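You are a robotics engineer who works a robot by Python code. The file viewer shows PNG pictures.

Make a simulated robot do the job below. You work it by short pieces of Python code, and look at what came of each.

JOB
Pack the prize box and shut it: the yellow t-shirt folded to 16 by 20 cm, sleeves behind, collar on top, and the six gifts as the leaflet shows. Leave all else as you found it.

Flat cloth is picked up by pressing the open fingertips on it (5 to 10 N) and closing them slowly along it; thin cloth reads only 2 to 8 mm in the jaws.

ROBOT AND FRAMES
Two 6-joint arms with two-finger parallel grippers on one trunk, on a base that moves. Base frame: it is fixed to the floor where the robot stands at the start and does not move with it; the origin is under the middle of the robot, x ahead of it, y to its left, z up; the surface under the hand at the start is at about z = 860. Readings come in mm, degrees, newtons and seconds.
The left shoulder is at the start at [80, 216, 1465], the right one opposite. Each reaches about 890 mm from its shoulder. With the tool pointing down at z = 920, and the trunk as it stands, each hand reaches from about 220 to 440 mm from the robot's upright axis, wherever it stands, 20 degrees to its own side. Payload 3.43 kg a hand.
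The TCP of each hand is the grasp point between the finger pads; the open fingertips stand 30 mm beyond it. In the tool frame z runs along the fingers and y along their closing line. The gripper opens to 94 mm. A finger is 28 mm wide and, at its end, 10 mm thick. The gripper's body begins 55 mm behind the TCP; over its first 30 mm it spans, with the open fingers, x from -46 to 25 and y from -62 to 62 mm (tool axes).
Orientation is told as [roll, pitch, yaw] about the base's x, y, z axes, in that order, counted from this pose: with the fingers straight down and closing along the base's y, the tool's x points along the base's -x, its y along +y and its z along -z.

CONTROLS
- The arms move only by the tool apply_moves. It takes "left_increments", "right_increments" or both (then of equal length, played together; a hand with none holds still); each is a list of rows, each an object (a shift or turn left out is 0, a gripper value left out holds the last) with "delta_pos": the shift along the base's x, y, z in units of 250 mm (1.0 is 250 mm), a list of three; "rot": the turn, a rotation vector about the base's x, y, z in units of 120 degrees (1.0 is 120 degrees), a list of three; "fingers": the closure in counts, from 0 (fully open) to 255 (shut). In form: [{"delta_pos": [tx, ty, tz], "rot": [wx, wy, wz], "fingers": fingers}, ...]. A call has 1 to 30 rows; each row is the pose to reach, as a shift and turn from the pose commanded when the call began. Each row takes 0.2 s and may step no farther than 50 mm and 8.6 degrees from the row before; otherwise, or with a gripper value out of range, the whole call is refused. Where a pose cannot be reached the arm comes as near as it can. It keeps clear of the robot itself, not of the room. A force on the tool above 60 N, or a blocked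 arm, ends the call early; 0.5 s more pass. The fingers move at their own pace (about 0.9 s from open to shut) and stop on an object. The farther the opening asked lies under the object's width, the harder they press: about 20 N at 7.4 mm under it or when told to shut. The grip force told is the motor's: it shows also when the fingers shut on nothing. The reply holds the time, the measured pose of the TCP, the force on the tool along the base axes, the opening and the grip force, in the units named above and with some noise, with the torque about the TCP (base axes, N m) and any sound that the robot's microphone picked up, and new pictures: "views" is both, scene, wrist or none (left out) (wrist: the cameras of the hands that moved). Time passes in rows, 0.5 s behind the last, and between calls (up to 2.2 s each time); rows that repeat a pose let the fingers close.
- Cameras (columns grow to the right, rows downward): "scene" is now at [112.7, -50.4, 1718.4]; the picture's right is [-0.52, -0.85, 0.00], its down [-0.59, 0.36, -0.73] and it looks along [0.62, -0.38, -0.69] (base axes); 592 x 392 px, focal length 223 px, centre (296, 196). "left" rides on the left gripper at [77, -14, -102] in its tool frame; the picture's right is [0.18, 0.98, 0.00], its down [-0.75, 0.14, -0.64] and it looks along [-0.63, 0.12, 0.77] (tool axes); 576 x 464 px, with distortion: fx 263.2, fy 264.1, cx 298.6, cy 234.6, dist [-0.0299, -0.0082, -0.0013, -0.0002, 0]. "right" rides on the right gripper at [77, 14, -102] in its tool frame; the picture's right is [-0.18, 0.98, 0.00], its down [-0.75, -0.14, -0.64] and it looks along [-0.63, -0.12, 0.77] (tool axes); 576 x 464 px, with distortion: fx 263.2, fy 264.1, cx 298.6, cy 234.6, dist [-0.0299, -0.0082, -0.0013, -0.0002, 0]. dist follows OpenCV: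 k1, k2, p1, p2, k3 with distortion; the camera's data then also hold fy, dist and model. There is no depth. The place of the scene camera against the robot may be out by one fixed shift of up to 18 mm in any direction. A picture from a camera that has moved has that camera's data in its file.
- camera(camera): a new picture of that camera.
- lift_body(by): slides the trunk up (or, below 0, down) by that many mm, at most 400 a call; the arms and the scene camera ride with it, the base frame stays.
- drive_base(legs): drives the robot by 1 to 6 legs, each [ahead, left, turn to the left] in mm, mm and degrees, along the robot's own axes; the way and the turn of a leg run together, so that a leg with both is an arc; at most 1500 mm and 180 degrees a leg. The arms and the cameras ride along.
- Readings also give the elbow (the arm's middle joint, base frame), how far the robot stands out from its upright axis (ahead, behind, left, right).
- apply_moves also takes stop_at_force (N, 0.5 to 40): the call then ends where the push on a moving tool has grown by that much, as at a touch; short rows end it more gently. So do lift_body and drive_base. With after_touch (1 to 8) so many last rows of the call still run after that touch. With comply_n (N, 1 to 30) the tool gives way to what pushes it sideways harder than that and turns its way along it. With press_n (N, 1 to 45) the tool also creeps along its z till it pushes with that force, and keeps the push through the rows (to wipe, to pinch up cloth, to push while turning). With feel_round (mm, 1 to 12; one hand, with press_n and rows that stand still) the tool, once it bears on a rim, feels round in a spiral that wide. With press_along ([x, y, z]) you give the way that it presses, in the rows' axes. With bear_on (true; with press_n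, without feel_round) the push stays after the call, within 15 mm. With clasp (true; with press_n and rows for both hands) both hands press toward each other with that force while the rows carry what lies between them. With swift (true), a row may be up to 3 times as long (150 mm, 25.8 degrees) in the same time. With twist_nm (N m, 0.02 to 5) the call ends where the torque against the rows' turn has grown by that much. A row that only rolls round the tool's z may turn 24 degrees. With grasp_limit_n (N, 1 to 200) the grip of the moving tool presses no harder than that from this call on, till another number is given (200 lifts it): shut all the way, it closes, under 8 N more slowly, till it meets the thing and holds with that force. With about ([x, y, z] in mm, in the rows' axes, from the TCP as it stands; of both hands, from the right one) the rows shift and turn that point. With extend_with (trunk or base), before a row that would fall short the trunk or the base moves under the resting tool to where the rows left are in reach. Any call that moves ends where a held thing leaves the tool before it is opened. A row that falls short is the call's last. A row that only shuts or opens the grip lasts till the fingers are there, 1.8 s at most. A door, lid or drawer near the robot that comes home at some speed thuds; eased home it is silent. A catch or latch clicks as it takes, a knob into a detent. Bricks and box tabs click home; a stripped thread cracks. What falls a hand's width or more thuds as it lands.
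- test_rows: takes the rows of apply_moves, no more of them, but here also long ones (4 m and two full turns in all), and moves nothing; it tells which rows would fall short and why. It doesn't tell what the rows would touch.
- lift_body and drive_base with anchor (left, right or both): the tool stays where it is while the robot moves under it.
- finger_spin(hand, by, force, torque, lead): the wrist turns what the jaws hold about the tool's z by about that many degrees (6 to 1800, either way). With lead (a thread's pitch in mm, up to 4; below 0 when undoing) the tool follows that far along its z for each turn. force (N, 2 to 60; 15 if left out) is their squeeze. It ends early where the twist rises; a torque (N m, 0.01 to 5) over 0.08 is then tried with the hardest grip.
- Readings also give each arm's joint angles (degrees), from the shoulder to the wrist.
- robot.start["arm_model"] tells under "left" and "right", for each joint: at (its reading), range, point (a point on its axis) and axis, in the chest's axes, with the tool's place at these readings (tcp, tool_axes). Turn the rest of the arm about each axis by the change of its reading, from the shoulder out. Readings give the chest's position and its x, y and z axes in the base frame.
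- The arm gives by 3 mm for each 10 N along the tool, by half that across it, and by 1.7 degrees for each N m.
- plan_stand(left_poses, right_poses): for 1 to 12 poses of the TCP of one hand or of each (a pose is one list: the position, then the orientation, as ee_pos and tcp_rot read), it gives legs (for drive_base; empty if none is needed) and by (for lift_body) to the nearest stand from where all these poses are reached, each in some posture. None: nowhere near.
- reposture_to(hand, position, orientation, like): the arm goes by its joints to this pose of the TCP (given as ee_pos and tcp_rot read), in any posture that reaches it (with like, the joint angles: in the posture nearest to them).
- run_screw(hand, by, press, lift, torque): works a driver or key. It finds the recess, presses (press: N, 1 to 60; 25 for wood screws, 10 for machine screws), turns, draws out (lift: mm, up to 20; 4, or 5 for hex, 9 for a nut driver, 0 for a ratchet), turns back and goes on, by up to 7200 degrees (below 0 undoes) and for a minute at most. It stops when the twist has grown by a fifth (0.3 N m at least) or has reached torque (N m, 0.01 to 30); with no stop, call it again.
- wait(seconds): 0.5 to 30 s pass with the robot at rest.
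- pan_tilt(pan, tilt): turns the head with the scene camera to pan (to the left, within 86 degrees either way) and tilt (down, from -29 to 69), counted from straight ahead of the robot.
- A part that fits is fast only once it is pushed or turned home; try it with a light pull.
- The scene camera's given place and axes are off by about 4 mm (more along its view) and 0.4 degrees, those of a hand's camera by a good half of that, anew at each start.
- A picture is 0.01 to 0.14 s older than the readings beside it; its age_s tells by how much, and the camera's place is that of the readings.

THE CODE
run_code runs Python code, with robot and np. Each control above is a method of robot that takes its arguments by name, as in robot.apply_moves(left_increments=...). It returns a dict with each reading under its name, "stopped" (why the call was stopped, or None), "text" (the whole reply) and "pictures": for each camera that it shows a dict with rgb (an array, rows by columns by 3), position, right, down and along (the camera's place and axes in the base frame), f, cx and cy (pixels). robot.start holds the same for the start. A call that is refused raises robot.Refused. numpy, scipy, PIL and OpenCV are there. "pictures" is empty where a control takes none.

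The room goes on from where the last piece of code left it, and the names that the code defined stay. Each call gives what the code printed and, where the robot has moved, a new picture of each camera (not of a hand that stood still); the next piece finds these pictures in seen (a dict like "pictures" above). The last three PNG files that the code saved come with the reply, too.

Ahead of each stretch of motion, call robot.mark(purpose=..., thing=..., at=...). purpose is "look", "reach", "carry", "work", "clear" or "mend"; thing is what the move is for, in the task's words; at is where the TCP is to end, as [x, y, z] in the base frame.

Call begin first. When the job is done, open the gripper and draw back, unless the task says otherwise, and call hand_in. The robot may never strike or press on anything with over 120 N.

Request:
begin()

```text
The code runs in /workdir/runs/start0.
time_s: 0.0
left_ee_pos: [458.0, -50.6, 999.6]
left_tcp_rot: [0.0, 0.0, 0.0]
left_ft_force: [0.0, 0.0, 0.0]
left_wrist_torque: [0.0, 0.0, 0.0]
left_opening: 94.0
left_finger_force: 0.1
left_joint angles: [-35.2, 18.6, 0.0, 91.1, 0.0, -109.7, 35.2]
left_elbow: [203.0, 129.0, 1133.0]
right_ee_pos: [339.5, -421.9, 998.8]
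right_tcp_rot: [-0.1, -0.2, 0.0]
right_ft_force: [0.0, 0.0, 0.0]
right_wrist_torque: [0.0, 0.0, 0.0]
right_opening: 94.0
right_finger_force: 0.1
right_joint angles: [38.5, -1.5, 0.0, 116.9, 0.0, -115.2, -38.5]
right_elbow: [102.0, -233.0, 1101.0]
trunk travel left (down, up): [-796.0, 44.0]
robot x, y, heading: [1.5, -2.3, -0.0]
stands out: [510.0, 330.0, 310.0, 480.0]
chest position: [0.3, -0.1, 1464.4]
chest axes: [[1.0, 0.0, -0.0002], [0.0, 1.0, 0.0001], [0.0002, -0.0001, 1.0]]
head pan, tilt: [-31.4, 43.5]
at 0 s; pictures: scene, right, left
```

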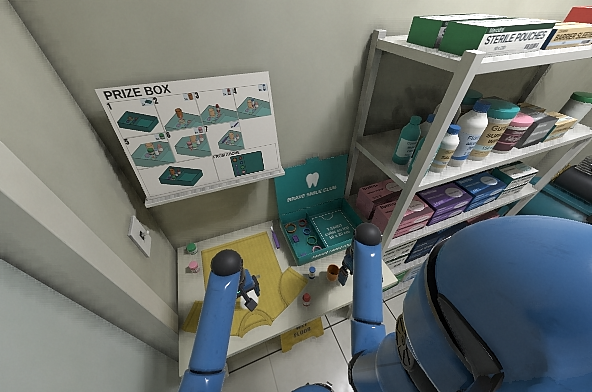

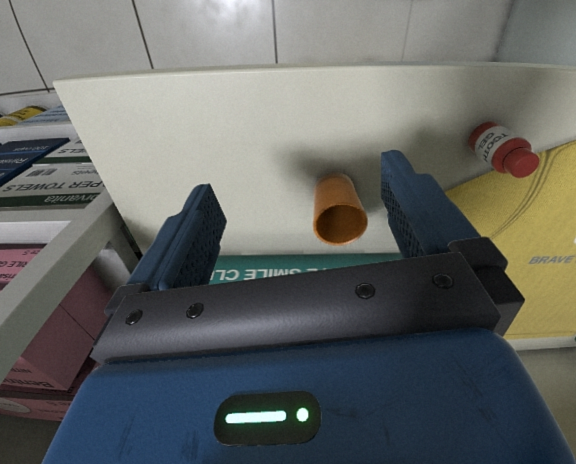

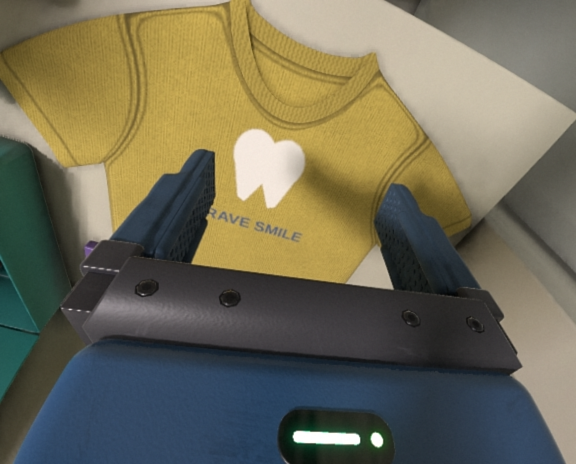

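```python
from PIL import Image
import cv2, json
print(robot.start.keys())
P=robot.start['pictures']
for k,v in P.items():
    print(k,{kk:(vv if kk!='rgb' else vv.shape) for kk,vv in v.items()})
print(json.dumps(robot.start['arm_model'],default=str))
def up(rgb,box,s,name):
    x0,y0,x1,y1=box
    im=Image.fromarray(rgb[y0:y1,x0:x1]).resize(((x1-x0)*s,(y1-y0)*s),Image.LANCZOS)
    im.save(name)
up(P['scene']['rgb'],(90,65,290,215),6,'a.png')
up(P['scene']['rgb'],(170,150,400,370),5,'b.png')
print([m for m in dir(robot) if not m.startswith('_')])
```

```text
dict_keys(['stopped', 'text', 'time_s', 'left_ee_pos', 'left_tcp_rot', 'left_ft_force', 'left_wrist_torque', 'left_opening', 'left_finger_force', 'left_joint angles', 'left_elbow', 'right_ee_pos', 'right_tcp_rot', 'right_ft_force', 'right_wrist_torque', 'right_opening', 'right_finger_force', 'right_joint angles', 'right_elbow', 'trunk travel left (down, up)', 'robot x, y, heading', 'stands out', 'chest position', 'chest axes', 'head pan, tilt', 'pictures', 'arm_model'])
scene {'position': array([ 112.7,  -50.4, 1718.4]), 'right': array([-0.5204, -0.8539,  0.    ]), 'down': array([-0.5876,  0.3581, -0.7256]), 'along': array([ 0.6196, -0.3776, -0.6881]), 'f': 223.0, 'cx': 296.0, 'cy': 196.0, 'age_s': 0.043, 'rgb': (392, 592, 3)}
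right {'position': array([ 263.2, -406.4, 1100.3]), 'right': array([ 0.1841,  0.9829, -0.0026]), 'down': array([ 0.7512, -0.139 ,  0.6453]), 'along': array([ 0.6339, -0.1208, -0.764 ]), 'f': 263.2, 'cx': 298.6, 'cy': 234.6, 'fy': 264.1, 'dist': array([-0.0299, -0.0082, -0.0013, -0.0002,  0.    ]), 'model': 'radial', 'age_s': 0.036, 'rgb': (464, 576, 3)}
left {'position': array([ 380.5,  -65. , 1102.2]), 'right': array([-0.1847,  0.9828, -0.001 ]), 'down': array([0.7532, 0.1423, 0.6422]), 'along': array([ 0.6312,  0.1178, -0.7666]), 'f': 263.2, 'cx': 298.6, 'cy': 234.6, 'fy': 264.1, 'dist': array([-0.0299, -0.0082, -0.0013, -0.0002,  0.    ]), 'model': 'radial', 'age_s': 0.044, 'rgb': (464, 576, 3)}
{"left": {"at": [-35.16, 18.61, 0.0, 91.05, 0.0, -109.68, 35.16], "range": [[-107.0, 107.0], [-66.0, 124.0], [0.0, 0.0], [2.0, 147.0], [-164.0, 164.0], [-115.0, 115.0], [-172.0, 172.0]], "point": [[79.7, 215.8, 102.1], [79.8, 215.8, 0.2], [108.1, 195.8, -102.8], [203.0, 128.9, -331.4], [291.5, 66.7, -332.1], [457.7, -50.4, -259.4], [457.7, -50.4, -329.4]], "axis": [[-0.0002, 0.0001, 1.0], [-0.5758, -0.8176, 0.0], [0.0, 0.0, 0.0], [-0.5758, -0.8176, 0.0], [-0.7699, 0.5422, -0.3367], [-0.5758, -0.8176, -0.0001], [0.0001, -0.0002, 1.0]], "slides": [false, false, false, false, false, false, false], "tcp": [457.7, -50.4, -464.4], "tool_axes": [[-1.0, -0.0001, 0.0001], [-0.0001, 1.0, 0.0002], [-0.0001, 0.0002, -1.0]]}, "right": {"at": [38.49, -1.46, 0.0, 116.86, -0.01, -115.18, -38.48], "range": [[-107.0, 107.0], [-66.0, 124.0], [0.0, 0.0], [2.0, 147.0], [-164.0, 164.0], [-115.0, 115.0], [-172.0, 172.0]], "point": [[79.7, -215.5, 102.1], [79.8, -215.5, 0.2], [77.6, -213.8, -108.5], [101.5, -232.8, -363.0], [185.8, -299.8, -352.8], [338.5, -421.2, -260.2], [338.7, -421.4, -330.2]], "axis":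 [[0.0002, -0.0001, -1.0], [-0.6224, -0.7827, 0.0], [0.0, 0.0, 0.0], [-0.6224, -0.7827, 0.0], [0.707, -0.5622, 0.4291], [-0.6224, -0.7827, 0.0001], [0.0031, -0.0025, -1.0]], "slides": [false, false, false, false, false, false, false], "tcp": [339.1, -421.8, -465.2], "tool_axes": [[-1.0, 0.0002, -0.0031], [0.0002, 1.0, -0.0025], [0.0031, -0.0025, -1.0]]}}
['Refused', 'start']
at 0 s; pictures: a.png, b.png
```

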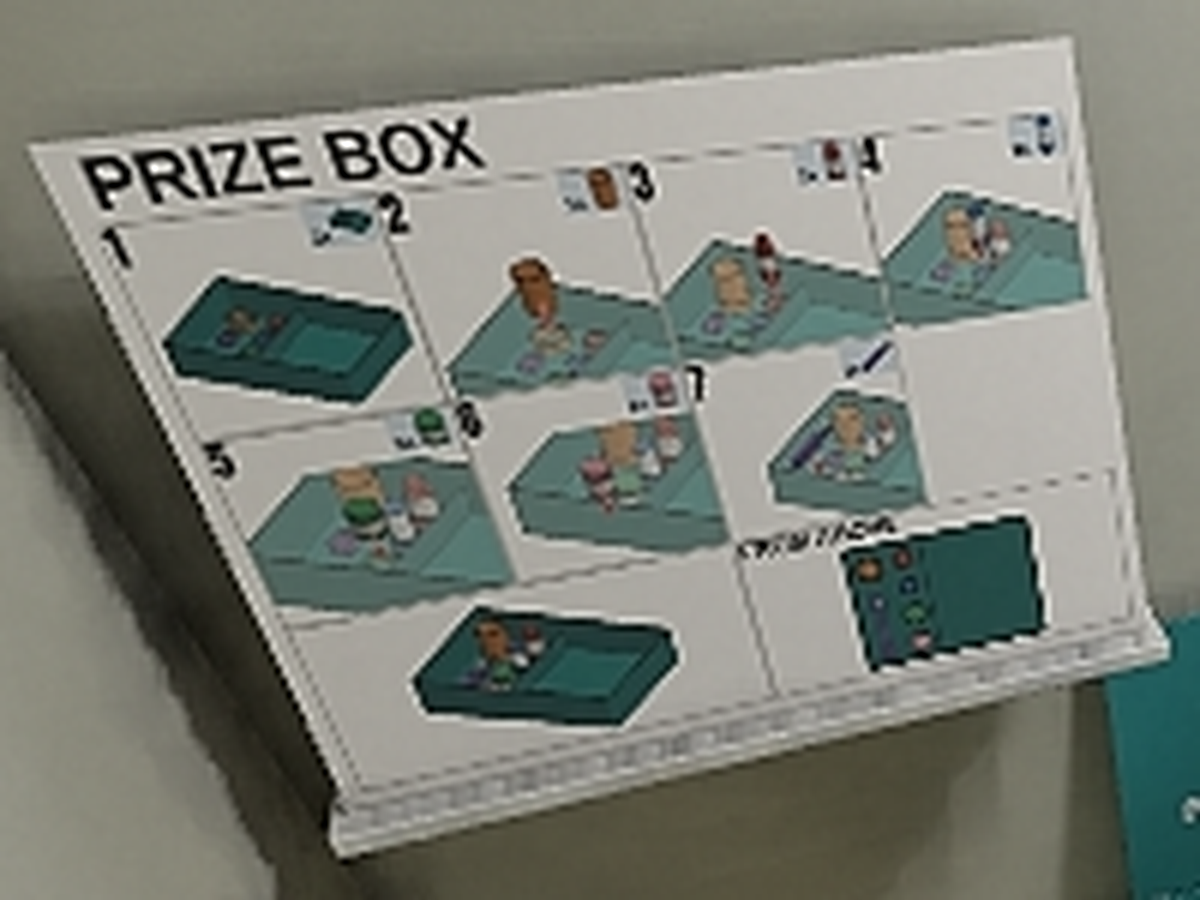

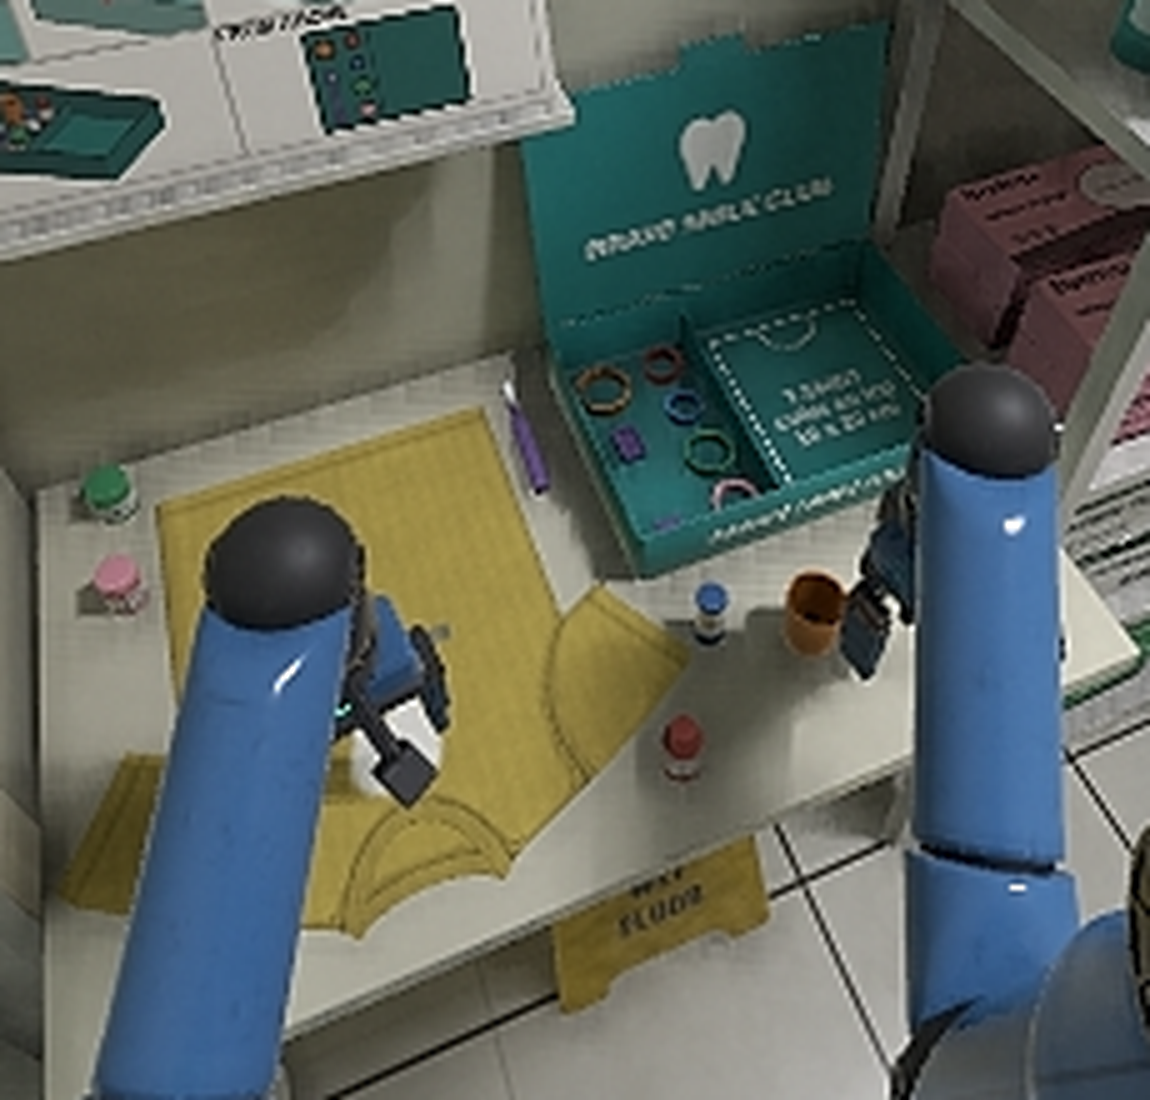

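```python
def K(c): return np.array([[c['f'],0,c['cx']],[0,c.get('fy',c['f']),c['cy']],[0,0,1.]])
def Rc(c): return np.array([c['right'],c['down'],c['along']],float)
def proj(c,X):
    X=np.asarray(X,float); sh=X.shape[:-1]; X=X.reshape(-1,3)
    p=(X-np.array(c['position']))@Rc(c).T
    x=p[:,0]/p[:,2]; y=p[:,1]/p[:,2]
    r2=x*x+y*y
    if 'dist' in c:
        k1,k2,p1,p2,k3=c['dist']; f=1+k1*r2+k2*r2*r2
        x,y=x*f+2*p1*x*y+p2*(r2+2*x*x), y*f+p1*(r2+2*y*y)+2*p2*x*y
    u=c['f']*x+c['cx']; v=c.get('fy',c['f'])*y+c['cy']
    bad=(p[:,2]<=0)|(r2>3.5)
    u[bad]=-1e4; v[bad]=-1e4
    return np.stack([u,v],-1).reshape(sh+(2,))
def ray(c,u,v):
    if 'dist' in c:
        x,y=cv2.undistortPoints(np.array([[[u,v]]],float),K(c),np.array(c['dist'],float))[0,0]
    else: x,y=(u-c['cx'])/c['f'],(v-c['cy'])/c['f']
    d=np.array([x,y,1.])@Rc(c); return d/np.linalg.norm(d)
def onz(c,u,v,z=860):
    d=ray(c,u,v); o=np.array(c['position'],float); return o+d*(z-o[2])/d[2]
def tri(*obs):
    A=np.zeros((3,3)); b=np.zeros(3)
    for c,u,v in obs:
        d=ray(c,u,v); M=np.eye(3)-np.outer(d,d); A+=M; b+=M@np.array(c['position'],float)
    X=np.linalg.solve(A,b)
    return X,[np.round(proj(c,X)-[u,v],1) for c,u,v in obs]
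def ortho(c,xr,yr,z=860,s=1.5,name=None,grid=50,rgb=None):
    xs=np.arange(xr[1],xr[0],-1/s); ys=np.arange(yr[1],yr[0],-1/s)
    X,Y=np.meshgrid(xs,ys,indexing='ij')
    uv=proj(c,np.stack([X,Y,np.full_like(X,z)],-1)).astype(np.float32)
    im=cv2.remap(c['rgb'] if rgb is None else rgb,uv[...,0],uv[...,1],cv2.INTER_CUBIC)
    if grid:
        im=im.copy(); ov=im.copy()
        for x in range(int(np.ceil(xr[0]/grid))*grid,int(xr[1]),grid):
            r=int((xr[1]-x)*s); cv2.line(ov,(0,r),(im.shape[1],r),(255,255,255),1); cv2.putText(im,str(x),(2,r-2),0,0.45,(255,0,0),1);cv2.putText(ov,str(x),(2,r-2),0,0.45,(255,0,0),1)
        for y in range(int(np.ceil(yr[0]/grid))*grid,int(yr[1]),grid):
            q=int((yr[1]-y)*s); cv2.line(ov,(q,0),(q,im.shape[0]),(255,255,255),1); cv2.putText(im,str(y),(q+2,12),0,0.45,(255,0,0),1);cv2.putText(ov,str(y),(q+2,12),0,0.45,(255,0,0),1)
        im=cv2.addWeighted(im,0.7,ov,0.3,0)
    if name: Image.fromarray(im).save(name)
    return im
def avg(cam,n=8):
    L=[robot.camera(camera=cam)['pictures'][cam] for i in range(n)]
    c=dict(L[-1]); c['rgb']=np.mean([l['rgb'].astype(float) for l in L],0).round().astype(np.uint8); return c
S0=avg('scene',10); L0=avg('left',4); R0=avg('right',4)
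ortho(S0,(150,850),(-750,300),s=1.3,name='a.png')
ortho(L0,(200,650),(-400,300),s=1.8,name='b.png')
ortho(R0,(200,650),(-750,-100),s=1.8,name='c.png')
```

```text
at 0 s; pictures: a.png, b.png, c.png
```

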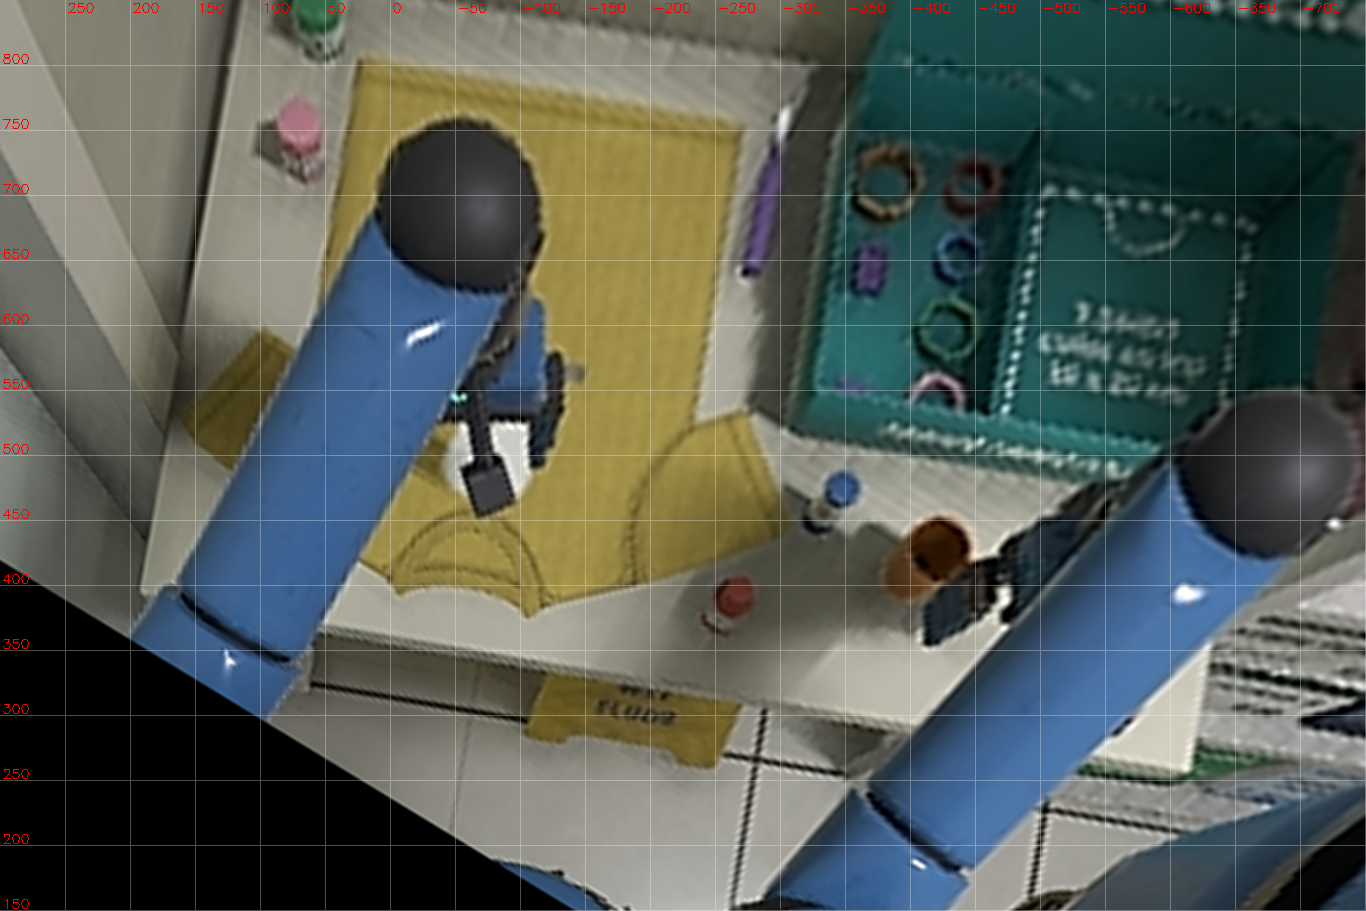

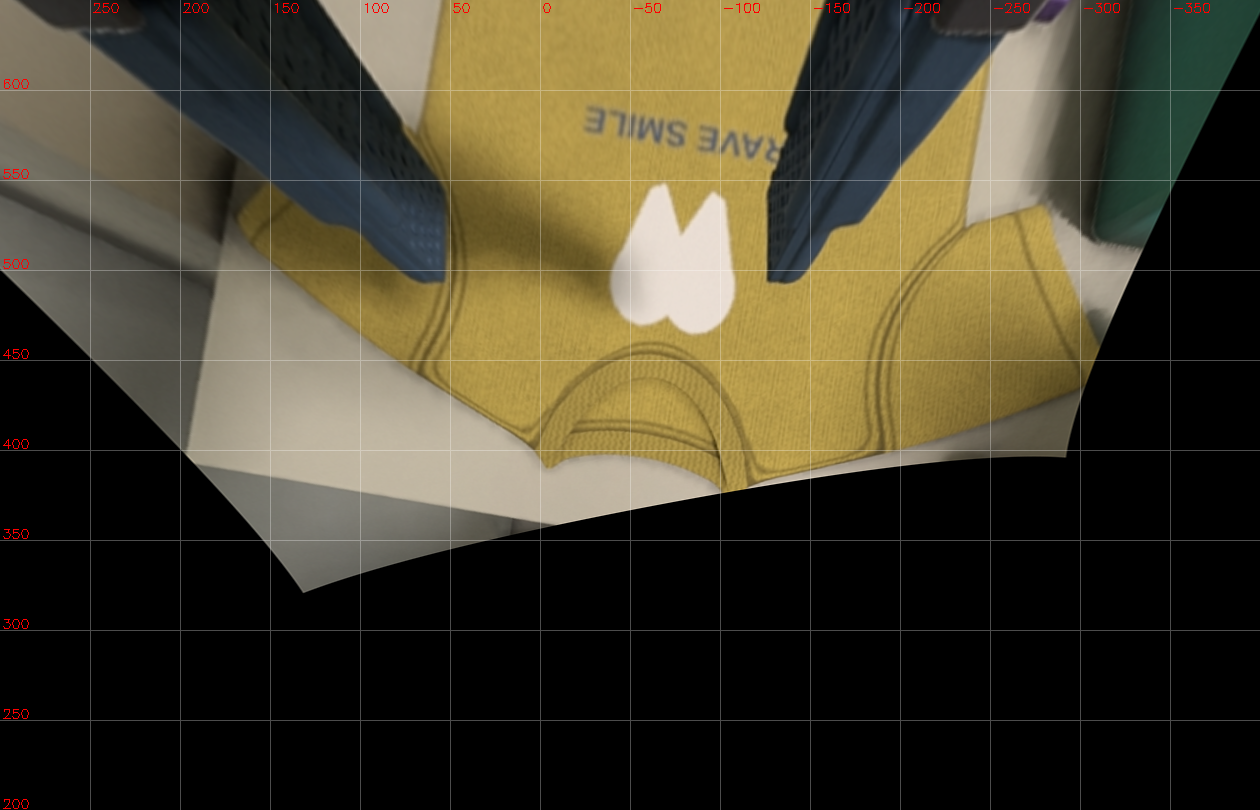

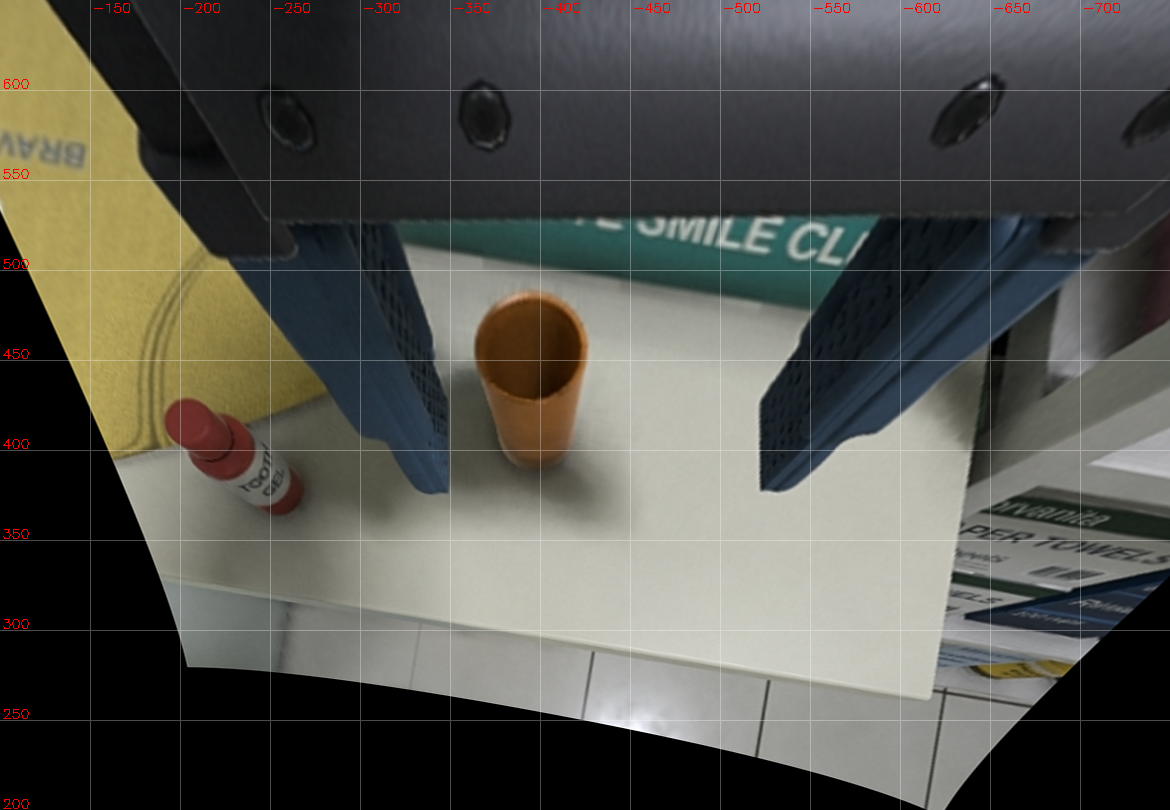

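```python
up(S0['rgb'],(90,65,290,215),6,'a.png')
robot.mark(purpose="look",thing="table and the room round it",at=[458,-51,1000])
r=robot.pan_tilt(pan=8,tilt=58)
print(r['text'])
S1=avg('scene',8)
print({k:v for k,v in S1.items() if k!='rgb'})
up(S1['rgb'],(0,0,592,392),2,'b.png')
```

```text
time_s: 1.5
left_ee_pos: [458.0, -50.6, 999.6]
left_tcp_rot: [0.0, 0.0, 0.0]
left_ft_force: [0.0, 0.2, -0.1]
left_wrist_torque: [-0.02, 0.0, 0.0]
left_opening: 94.0
left_finger_force: 0.0
left_joint angles: [-35.2, 18.6, 0.0, 91.1, 0.0, -109.7, 35.2]
left_elbow: [203.0, 129.0, 1133.0]
right_ee_pos: [339.4, -421.9, 998.8]
right_tcp_rot: [-0.1, -0.2, 0.0]
right_ft_force: [0.0, -0.1, -0.2]
right_wrist_torque: [0.02, 0.0, 0.0]
right_opening: 94.0
right_finger_force: 0.0
right_joint angles: [38.5, -1.5, 0.0, 116.9, 0.0, -115.2, -38.5]
right_elbow: [102.0, -233.0, 1101.0]
trunk travel left (down, up): [-796.0, 44.0]
robot x, y, heading: [1.5, -2.3, -0.0]
stands out: [510.0, 330.0, 310.0, 480.0]
chest position: [0.2, -0.1, 1464.4]
chest axes: [[1.0, 0.0, -0.0001], [0.0, 1.0, 0.0001], [0.0001, -0.0001, 1.0]]
head pan, tilt: [8.0, 57.9]
{'position': array([ 108.6,   10.9, 1696.1]), 'right': array([ 1.400e-01, -9.902e-01, -1.000e-04]), 'down': array([-0.8393, -0.1186, -0.5306]), 'along': array([ 0.5254,  0.0744, -0.8476]), 'f': 223.0, 'cx': 296.0, 'cy': 196.0, 'age_s': 0.041}
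at 1 s; pictures: scene, a.png, b.png
```

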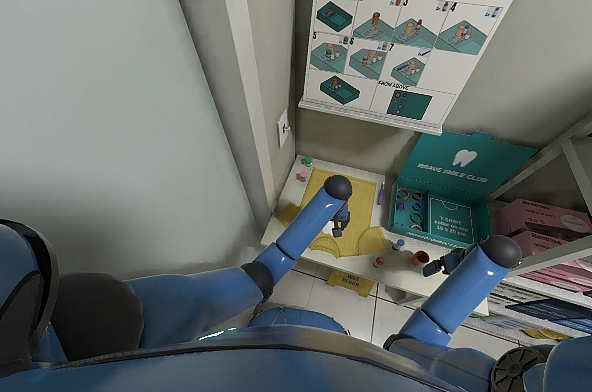

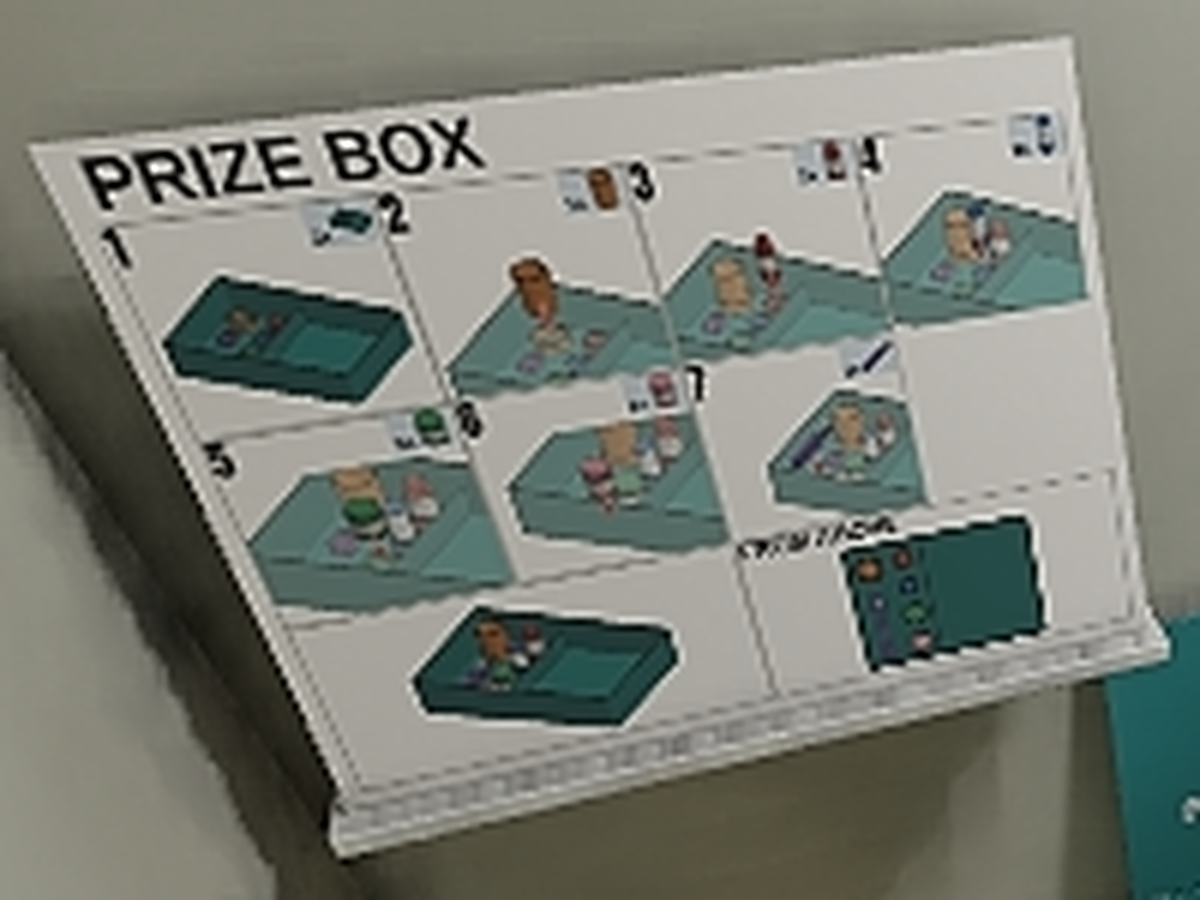

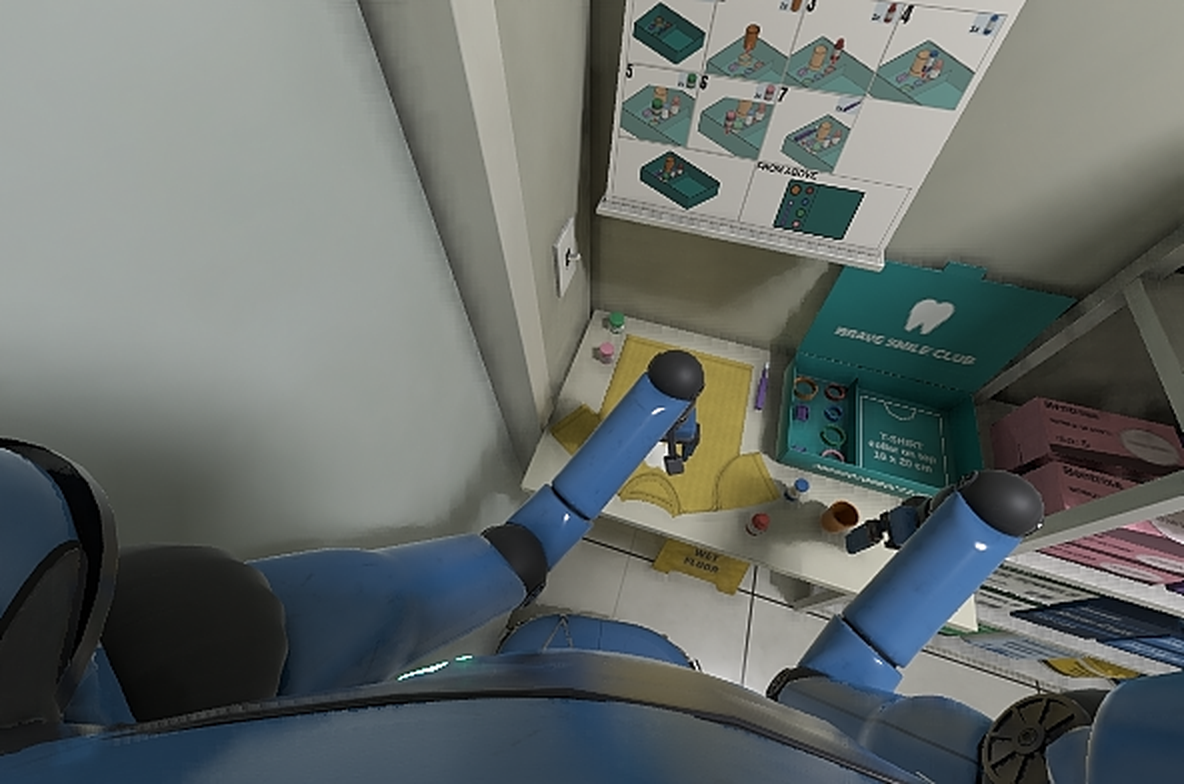

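```python
ortho(S1,(-100,1200),(-1000,600),z=0,s=0.75,name='a.png',grid=100)
ortho(S1,(150,900),(-800,400),z=860,s=1.15,name='b.png')
up(S1['rgb'],(230,230,470,370),5,'c.png')
```

```text
at 1 s; pictures: a.png, b.png, c.png
```

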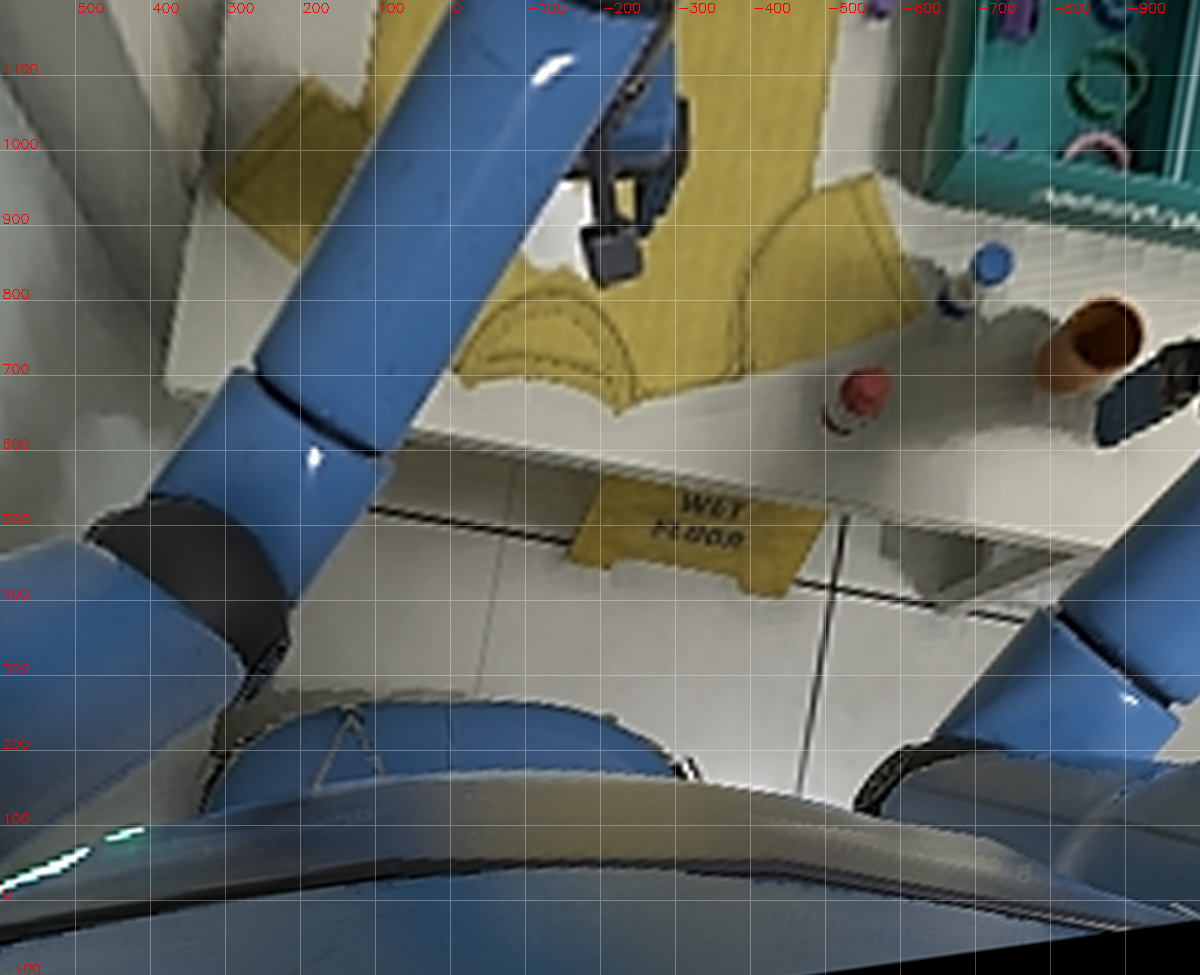

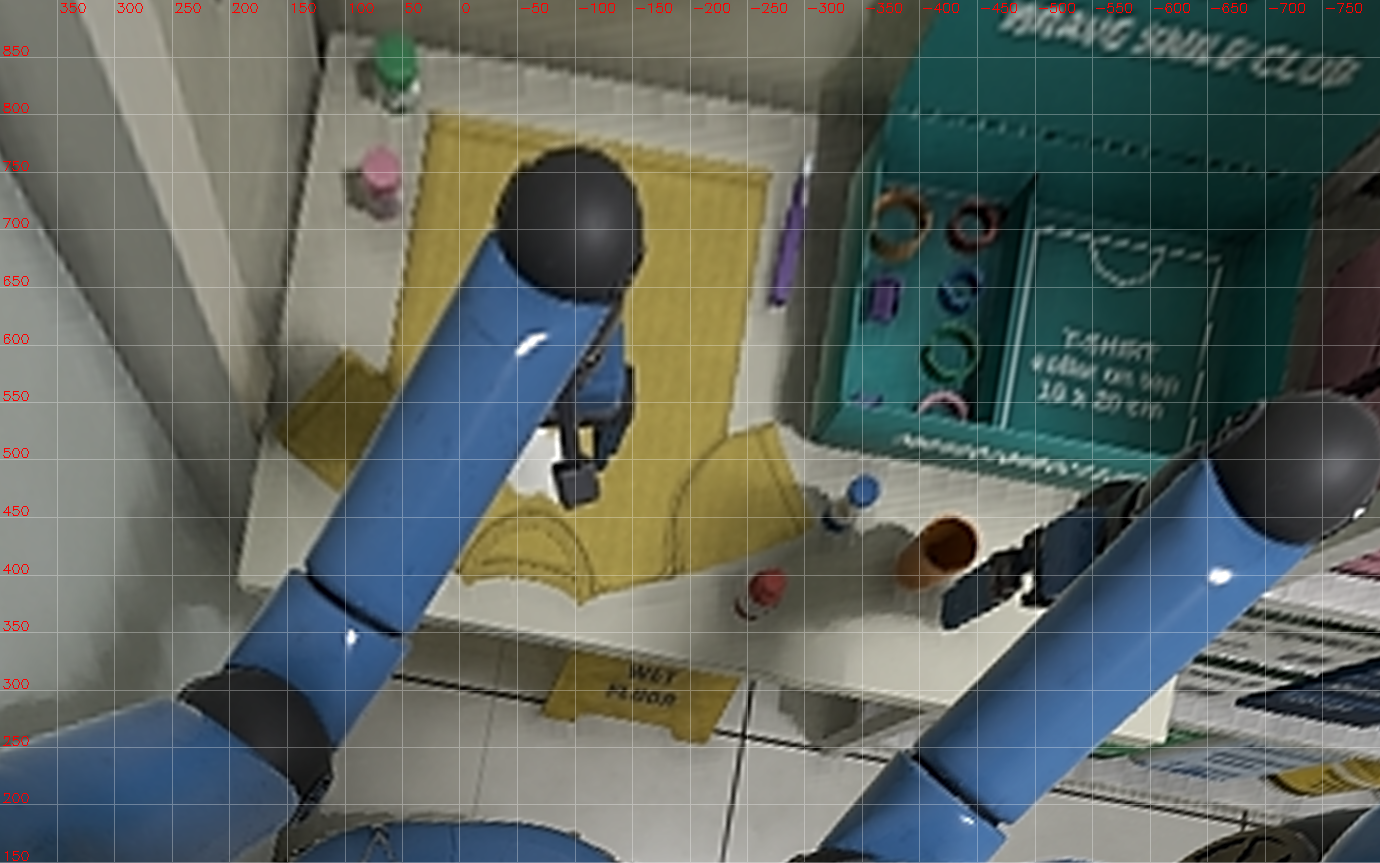

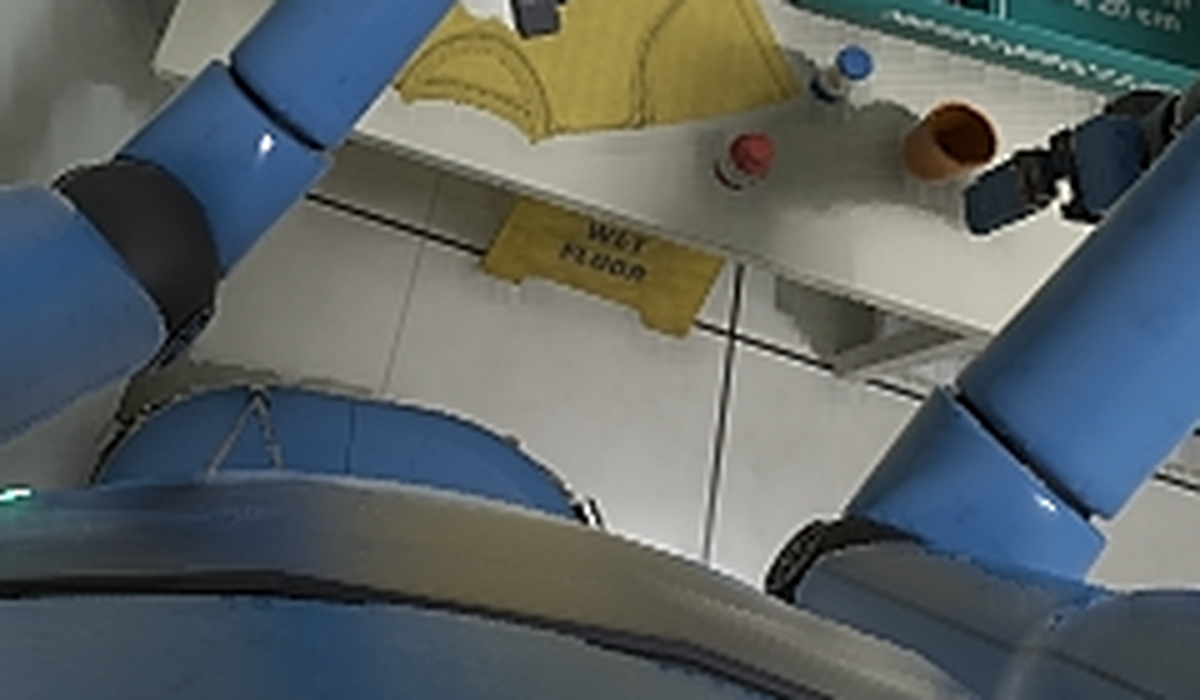

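```python
def upg(rgb,box,s,name=None,step=10,gain=1.0):
    x0,y0,x1,y1=box
    a=np.clip(rgb[y0:y1,x0:x1].astype(float)*gain,0,255).astype(np.uint8)
    im=np.array(Image.fromarray(a).resize(((x1-x0)*s,(y1-y0)*s),Image.LANCZOS))
    for x in range((x0//step+1)*step,x1,step):
        q=int((x-x0+0.5)*s); cv2.line(im,(q,0),(q,7),(255,0,0),1); cv2.putText(im,str(x),(q-10,18),0,0.35,(255,0,0),1)
    for y in range((y0//step+1)*step,y1,step):
        q=int((y-y0+0.5)*s); cv2.line(im,(0,q),(7,q),(255,0,0),1); cv2.putText(im,str(y),(9,q+4),0,0.35,(255,0,0),1)
    if name: Image.fromarray(im).save(name)
    return im
upg(S0['rgb'],(0,80,240,392),4,'a.png',20,1.2)
upg(S1['rgb'],(160,0,400,280),4,'b.png',20,1.2)
upg(L0['rgb'],(376,0,576,400),3,'c.png',20,1.2)
```

```text
at 1 s; pictures: a.png, b.png, c.png
```

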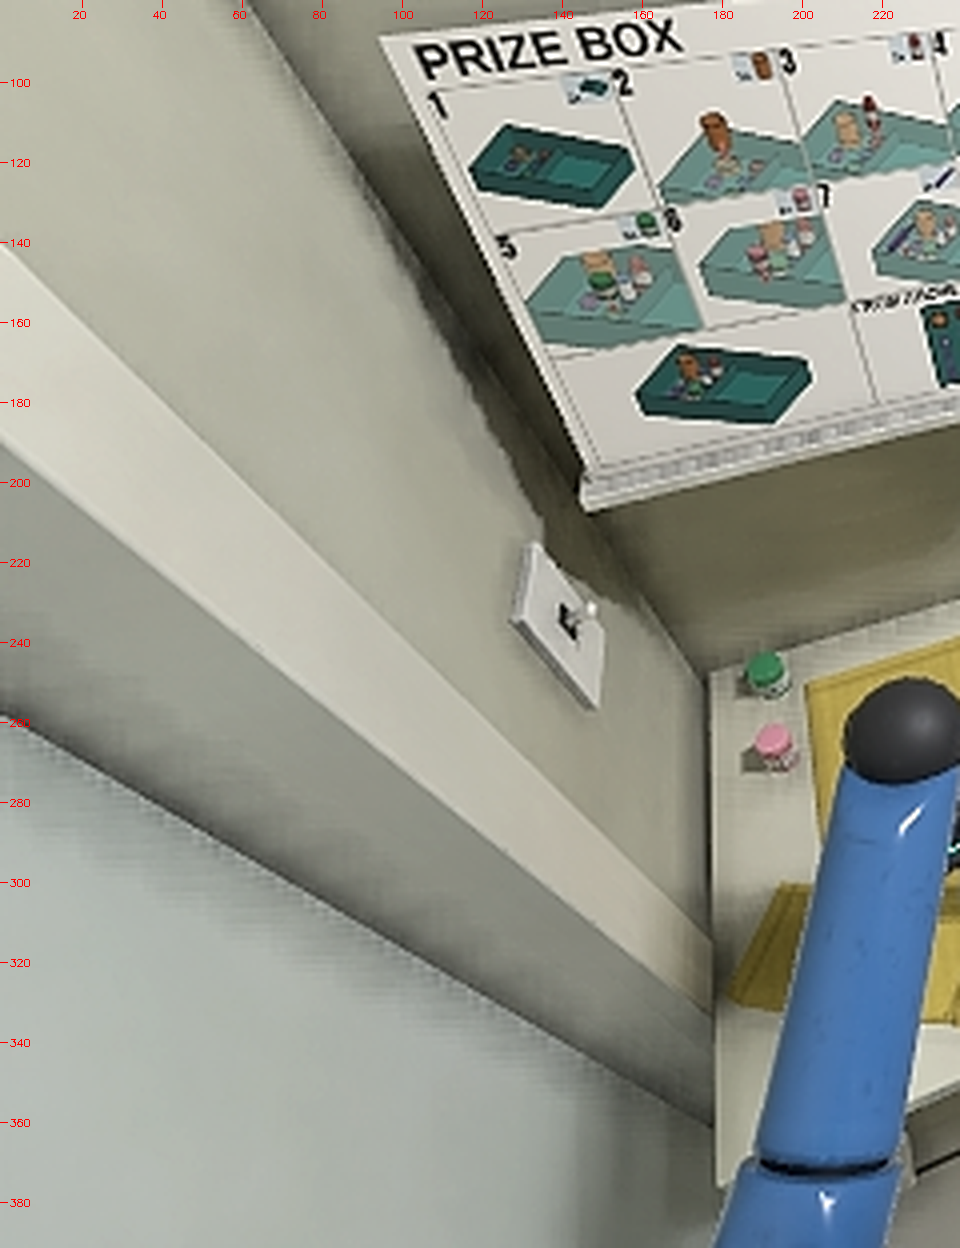

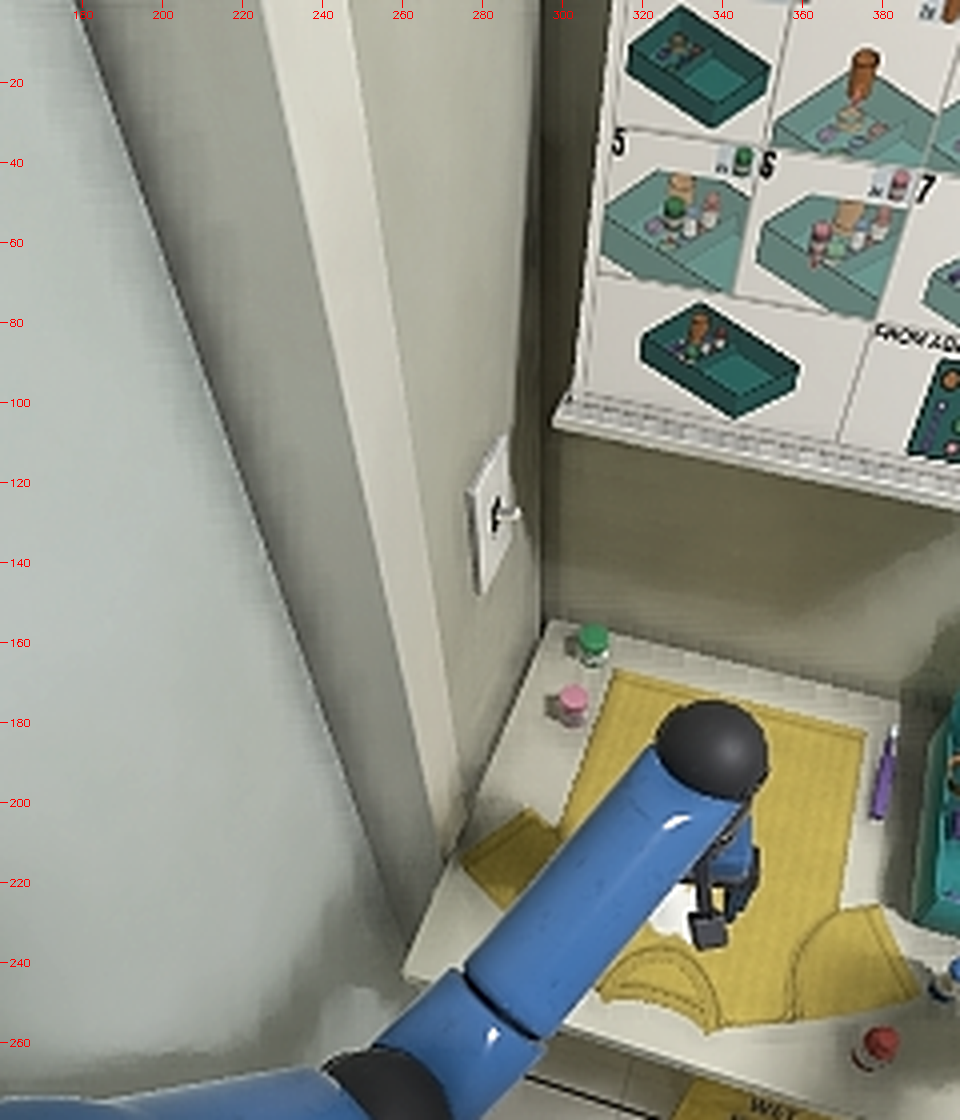

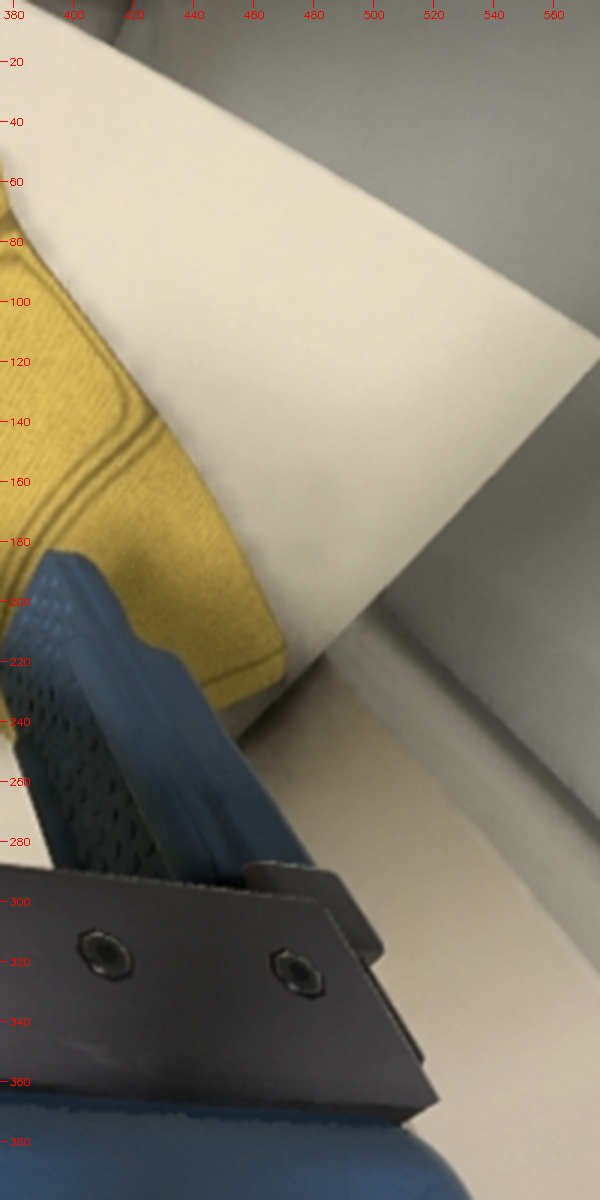

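```python
def vert(*obs):
    A=[];b=[]
    for c,u,v in obs:
        d=ray(c,u,v); n=np.array([-d[1],d[0]]); n/=np.linalg.norm(n); A.append(n); b.append(n@np.array(c['position'])[:2])
    A=np.array(A);b=np.array(b); x=np.linalg.lstsq(A,b,rcond=None)[0]; return x.round(),(A@x-b).round(1)
TH=np.radians(-9.2); U=np.array([np.cos(TH),np.sin(TH),0]); V=np.array([-np.sin(TH),np.cos(TH),0]); Z=np.array([0,0,1.])
def T(X): X=np.asarray(X,float); return np.stack([X[...,:2]@U[:2],X[...,:2]@V[:2]]+([X[...,2]] if X.shape[-1]==3 else []),-1).round(1)
def B(u,v,z): return u*U+v*V+z*Z
for nm,o in dict(frame_near=[(S0,0,189.5),(S1,224.5,0),(L0,575,323)],door_edge=[(S0,0,257),(S1,177.5,0),(L0,575,275)],frame_far=[(S0,0,140),(S1,246,0)],corner=[(S0,62,82),(S1,295,10)]).items():
    x,e=vert(*o); print(nm,x,e,T(x))
for nm,o in dict(toggle=[(S0,147,231.5),(S1,288,127.7)],sw_bot=[(S0,148.3,256.2),(S1,279.5,147.5)],ledgeL=[(S0,146.5,207),(S1,297.7,105.7)],ledgeR=[(S0,284.2,172.5),(S1,441.5,134.5)]).items():
    x,e=tri(*o); print(nm,x.round(),e,T(x))
for p in [(392,195),(262,-617),(868,112),(800,-310)]: print(T(np.array(p)))
def orthoT(c,ur,vr,z=860,s=1.5,name=None,grid=50,gain=1.0):
    us=ur[1]-np.arange(int((ur[1]-ur[0])*s))/s; vs=vr[1]-np.arange(int((vr[1]-vr[0])*s))/s
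    Ug,Vg=np.meshgrid(us,vs,indexing='ij')
    uv=proj(c,Ug[...,None]*U+Vg[...,None]*V+z*Z).astype(np.float32)
    im=cv2.remap(c['rgb'],uv[...,0],uv[...,1],cv2.INTER_CUBIC)
    im=np.clip(im*float(gain),0,255).astype(np.uint8)
    if grid:
        ov=im.copy()
        for x in range(int(np.ceil(ur[0]/grid))*grid,int(ur[1]),grid):
            r=int(round((ur[1]-x)*s)); cv2.line(ov,(0,r),(im.shape[1],r),(255,255,255),1)
            for I in (im,ov): cv2.putText(I,str(x),(2,r-2),0,0.45,(255,0,0),1)
        for y in range(int(np.ceil(vr[0]/grid))*grid,int(vr[1]),grid):
            q=int(round((vr[1]-y)*s)); cv2.line(ov,(q,0),(q,im.shape[0]),(255,255,255),1)
            for I in (im,ov): cv2.putText(I,str(y),(q+2,12),0,0.45,(255,0,0),1)
        im=cv2.addWeighted(im,0.72,ov,0.28,0)
    if name: Image.fromarray(im).save(name)
    return im
orthoT(S1,(320,880),(-620,300),s=1.5,name='a.png')
orthoT(L0,(330,680),(-300,300),s=2.2,name='b.png')
upg(S0['rgb'],(260,140,400,280),8,'c.png',10,1.4)
```

```text
frame_near [512. 175.] [ 0.7 -0.5 -0.1] [477.4 254.6]
door_edge [524. 257.] [ 0.9 -0.8 -0.2] [476.2 337.5]
frame_far [589. 167.] [-0. -0.] [554.7 259. ]
corner [853. 119.] [-0.  0.] [823.  253.8]
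toggle [ 748.  131. 1133.] [array([0.1, 0.1]), array([-0. , -0.2])] [ 717.5  249.2 1133.2]
sw_bot [ 707.  160. 1067.] [array([-0.1, -0.1]), array([0. , 0.1])] [ 672.3  270.5 1067.3]
ledgeL [ 771.   99. 1212.] [array([-0.1, -0.1]), array([0. , 0.1])] [ 745.2  220.6 1211.8]
ledgeR [ 657. -336. 1246.] [array([0.4, 0.6]), array([ 0. , -0.9])] [ 702.4 -226.6 1245.6]
[355.8 255.2]
[ 357.3 -567.2]
[838.9 249.3]
[ 839.3 -178.1]
at 1 s; pictures: a.png, b.png, c.png
```

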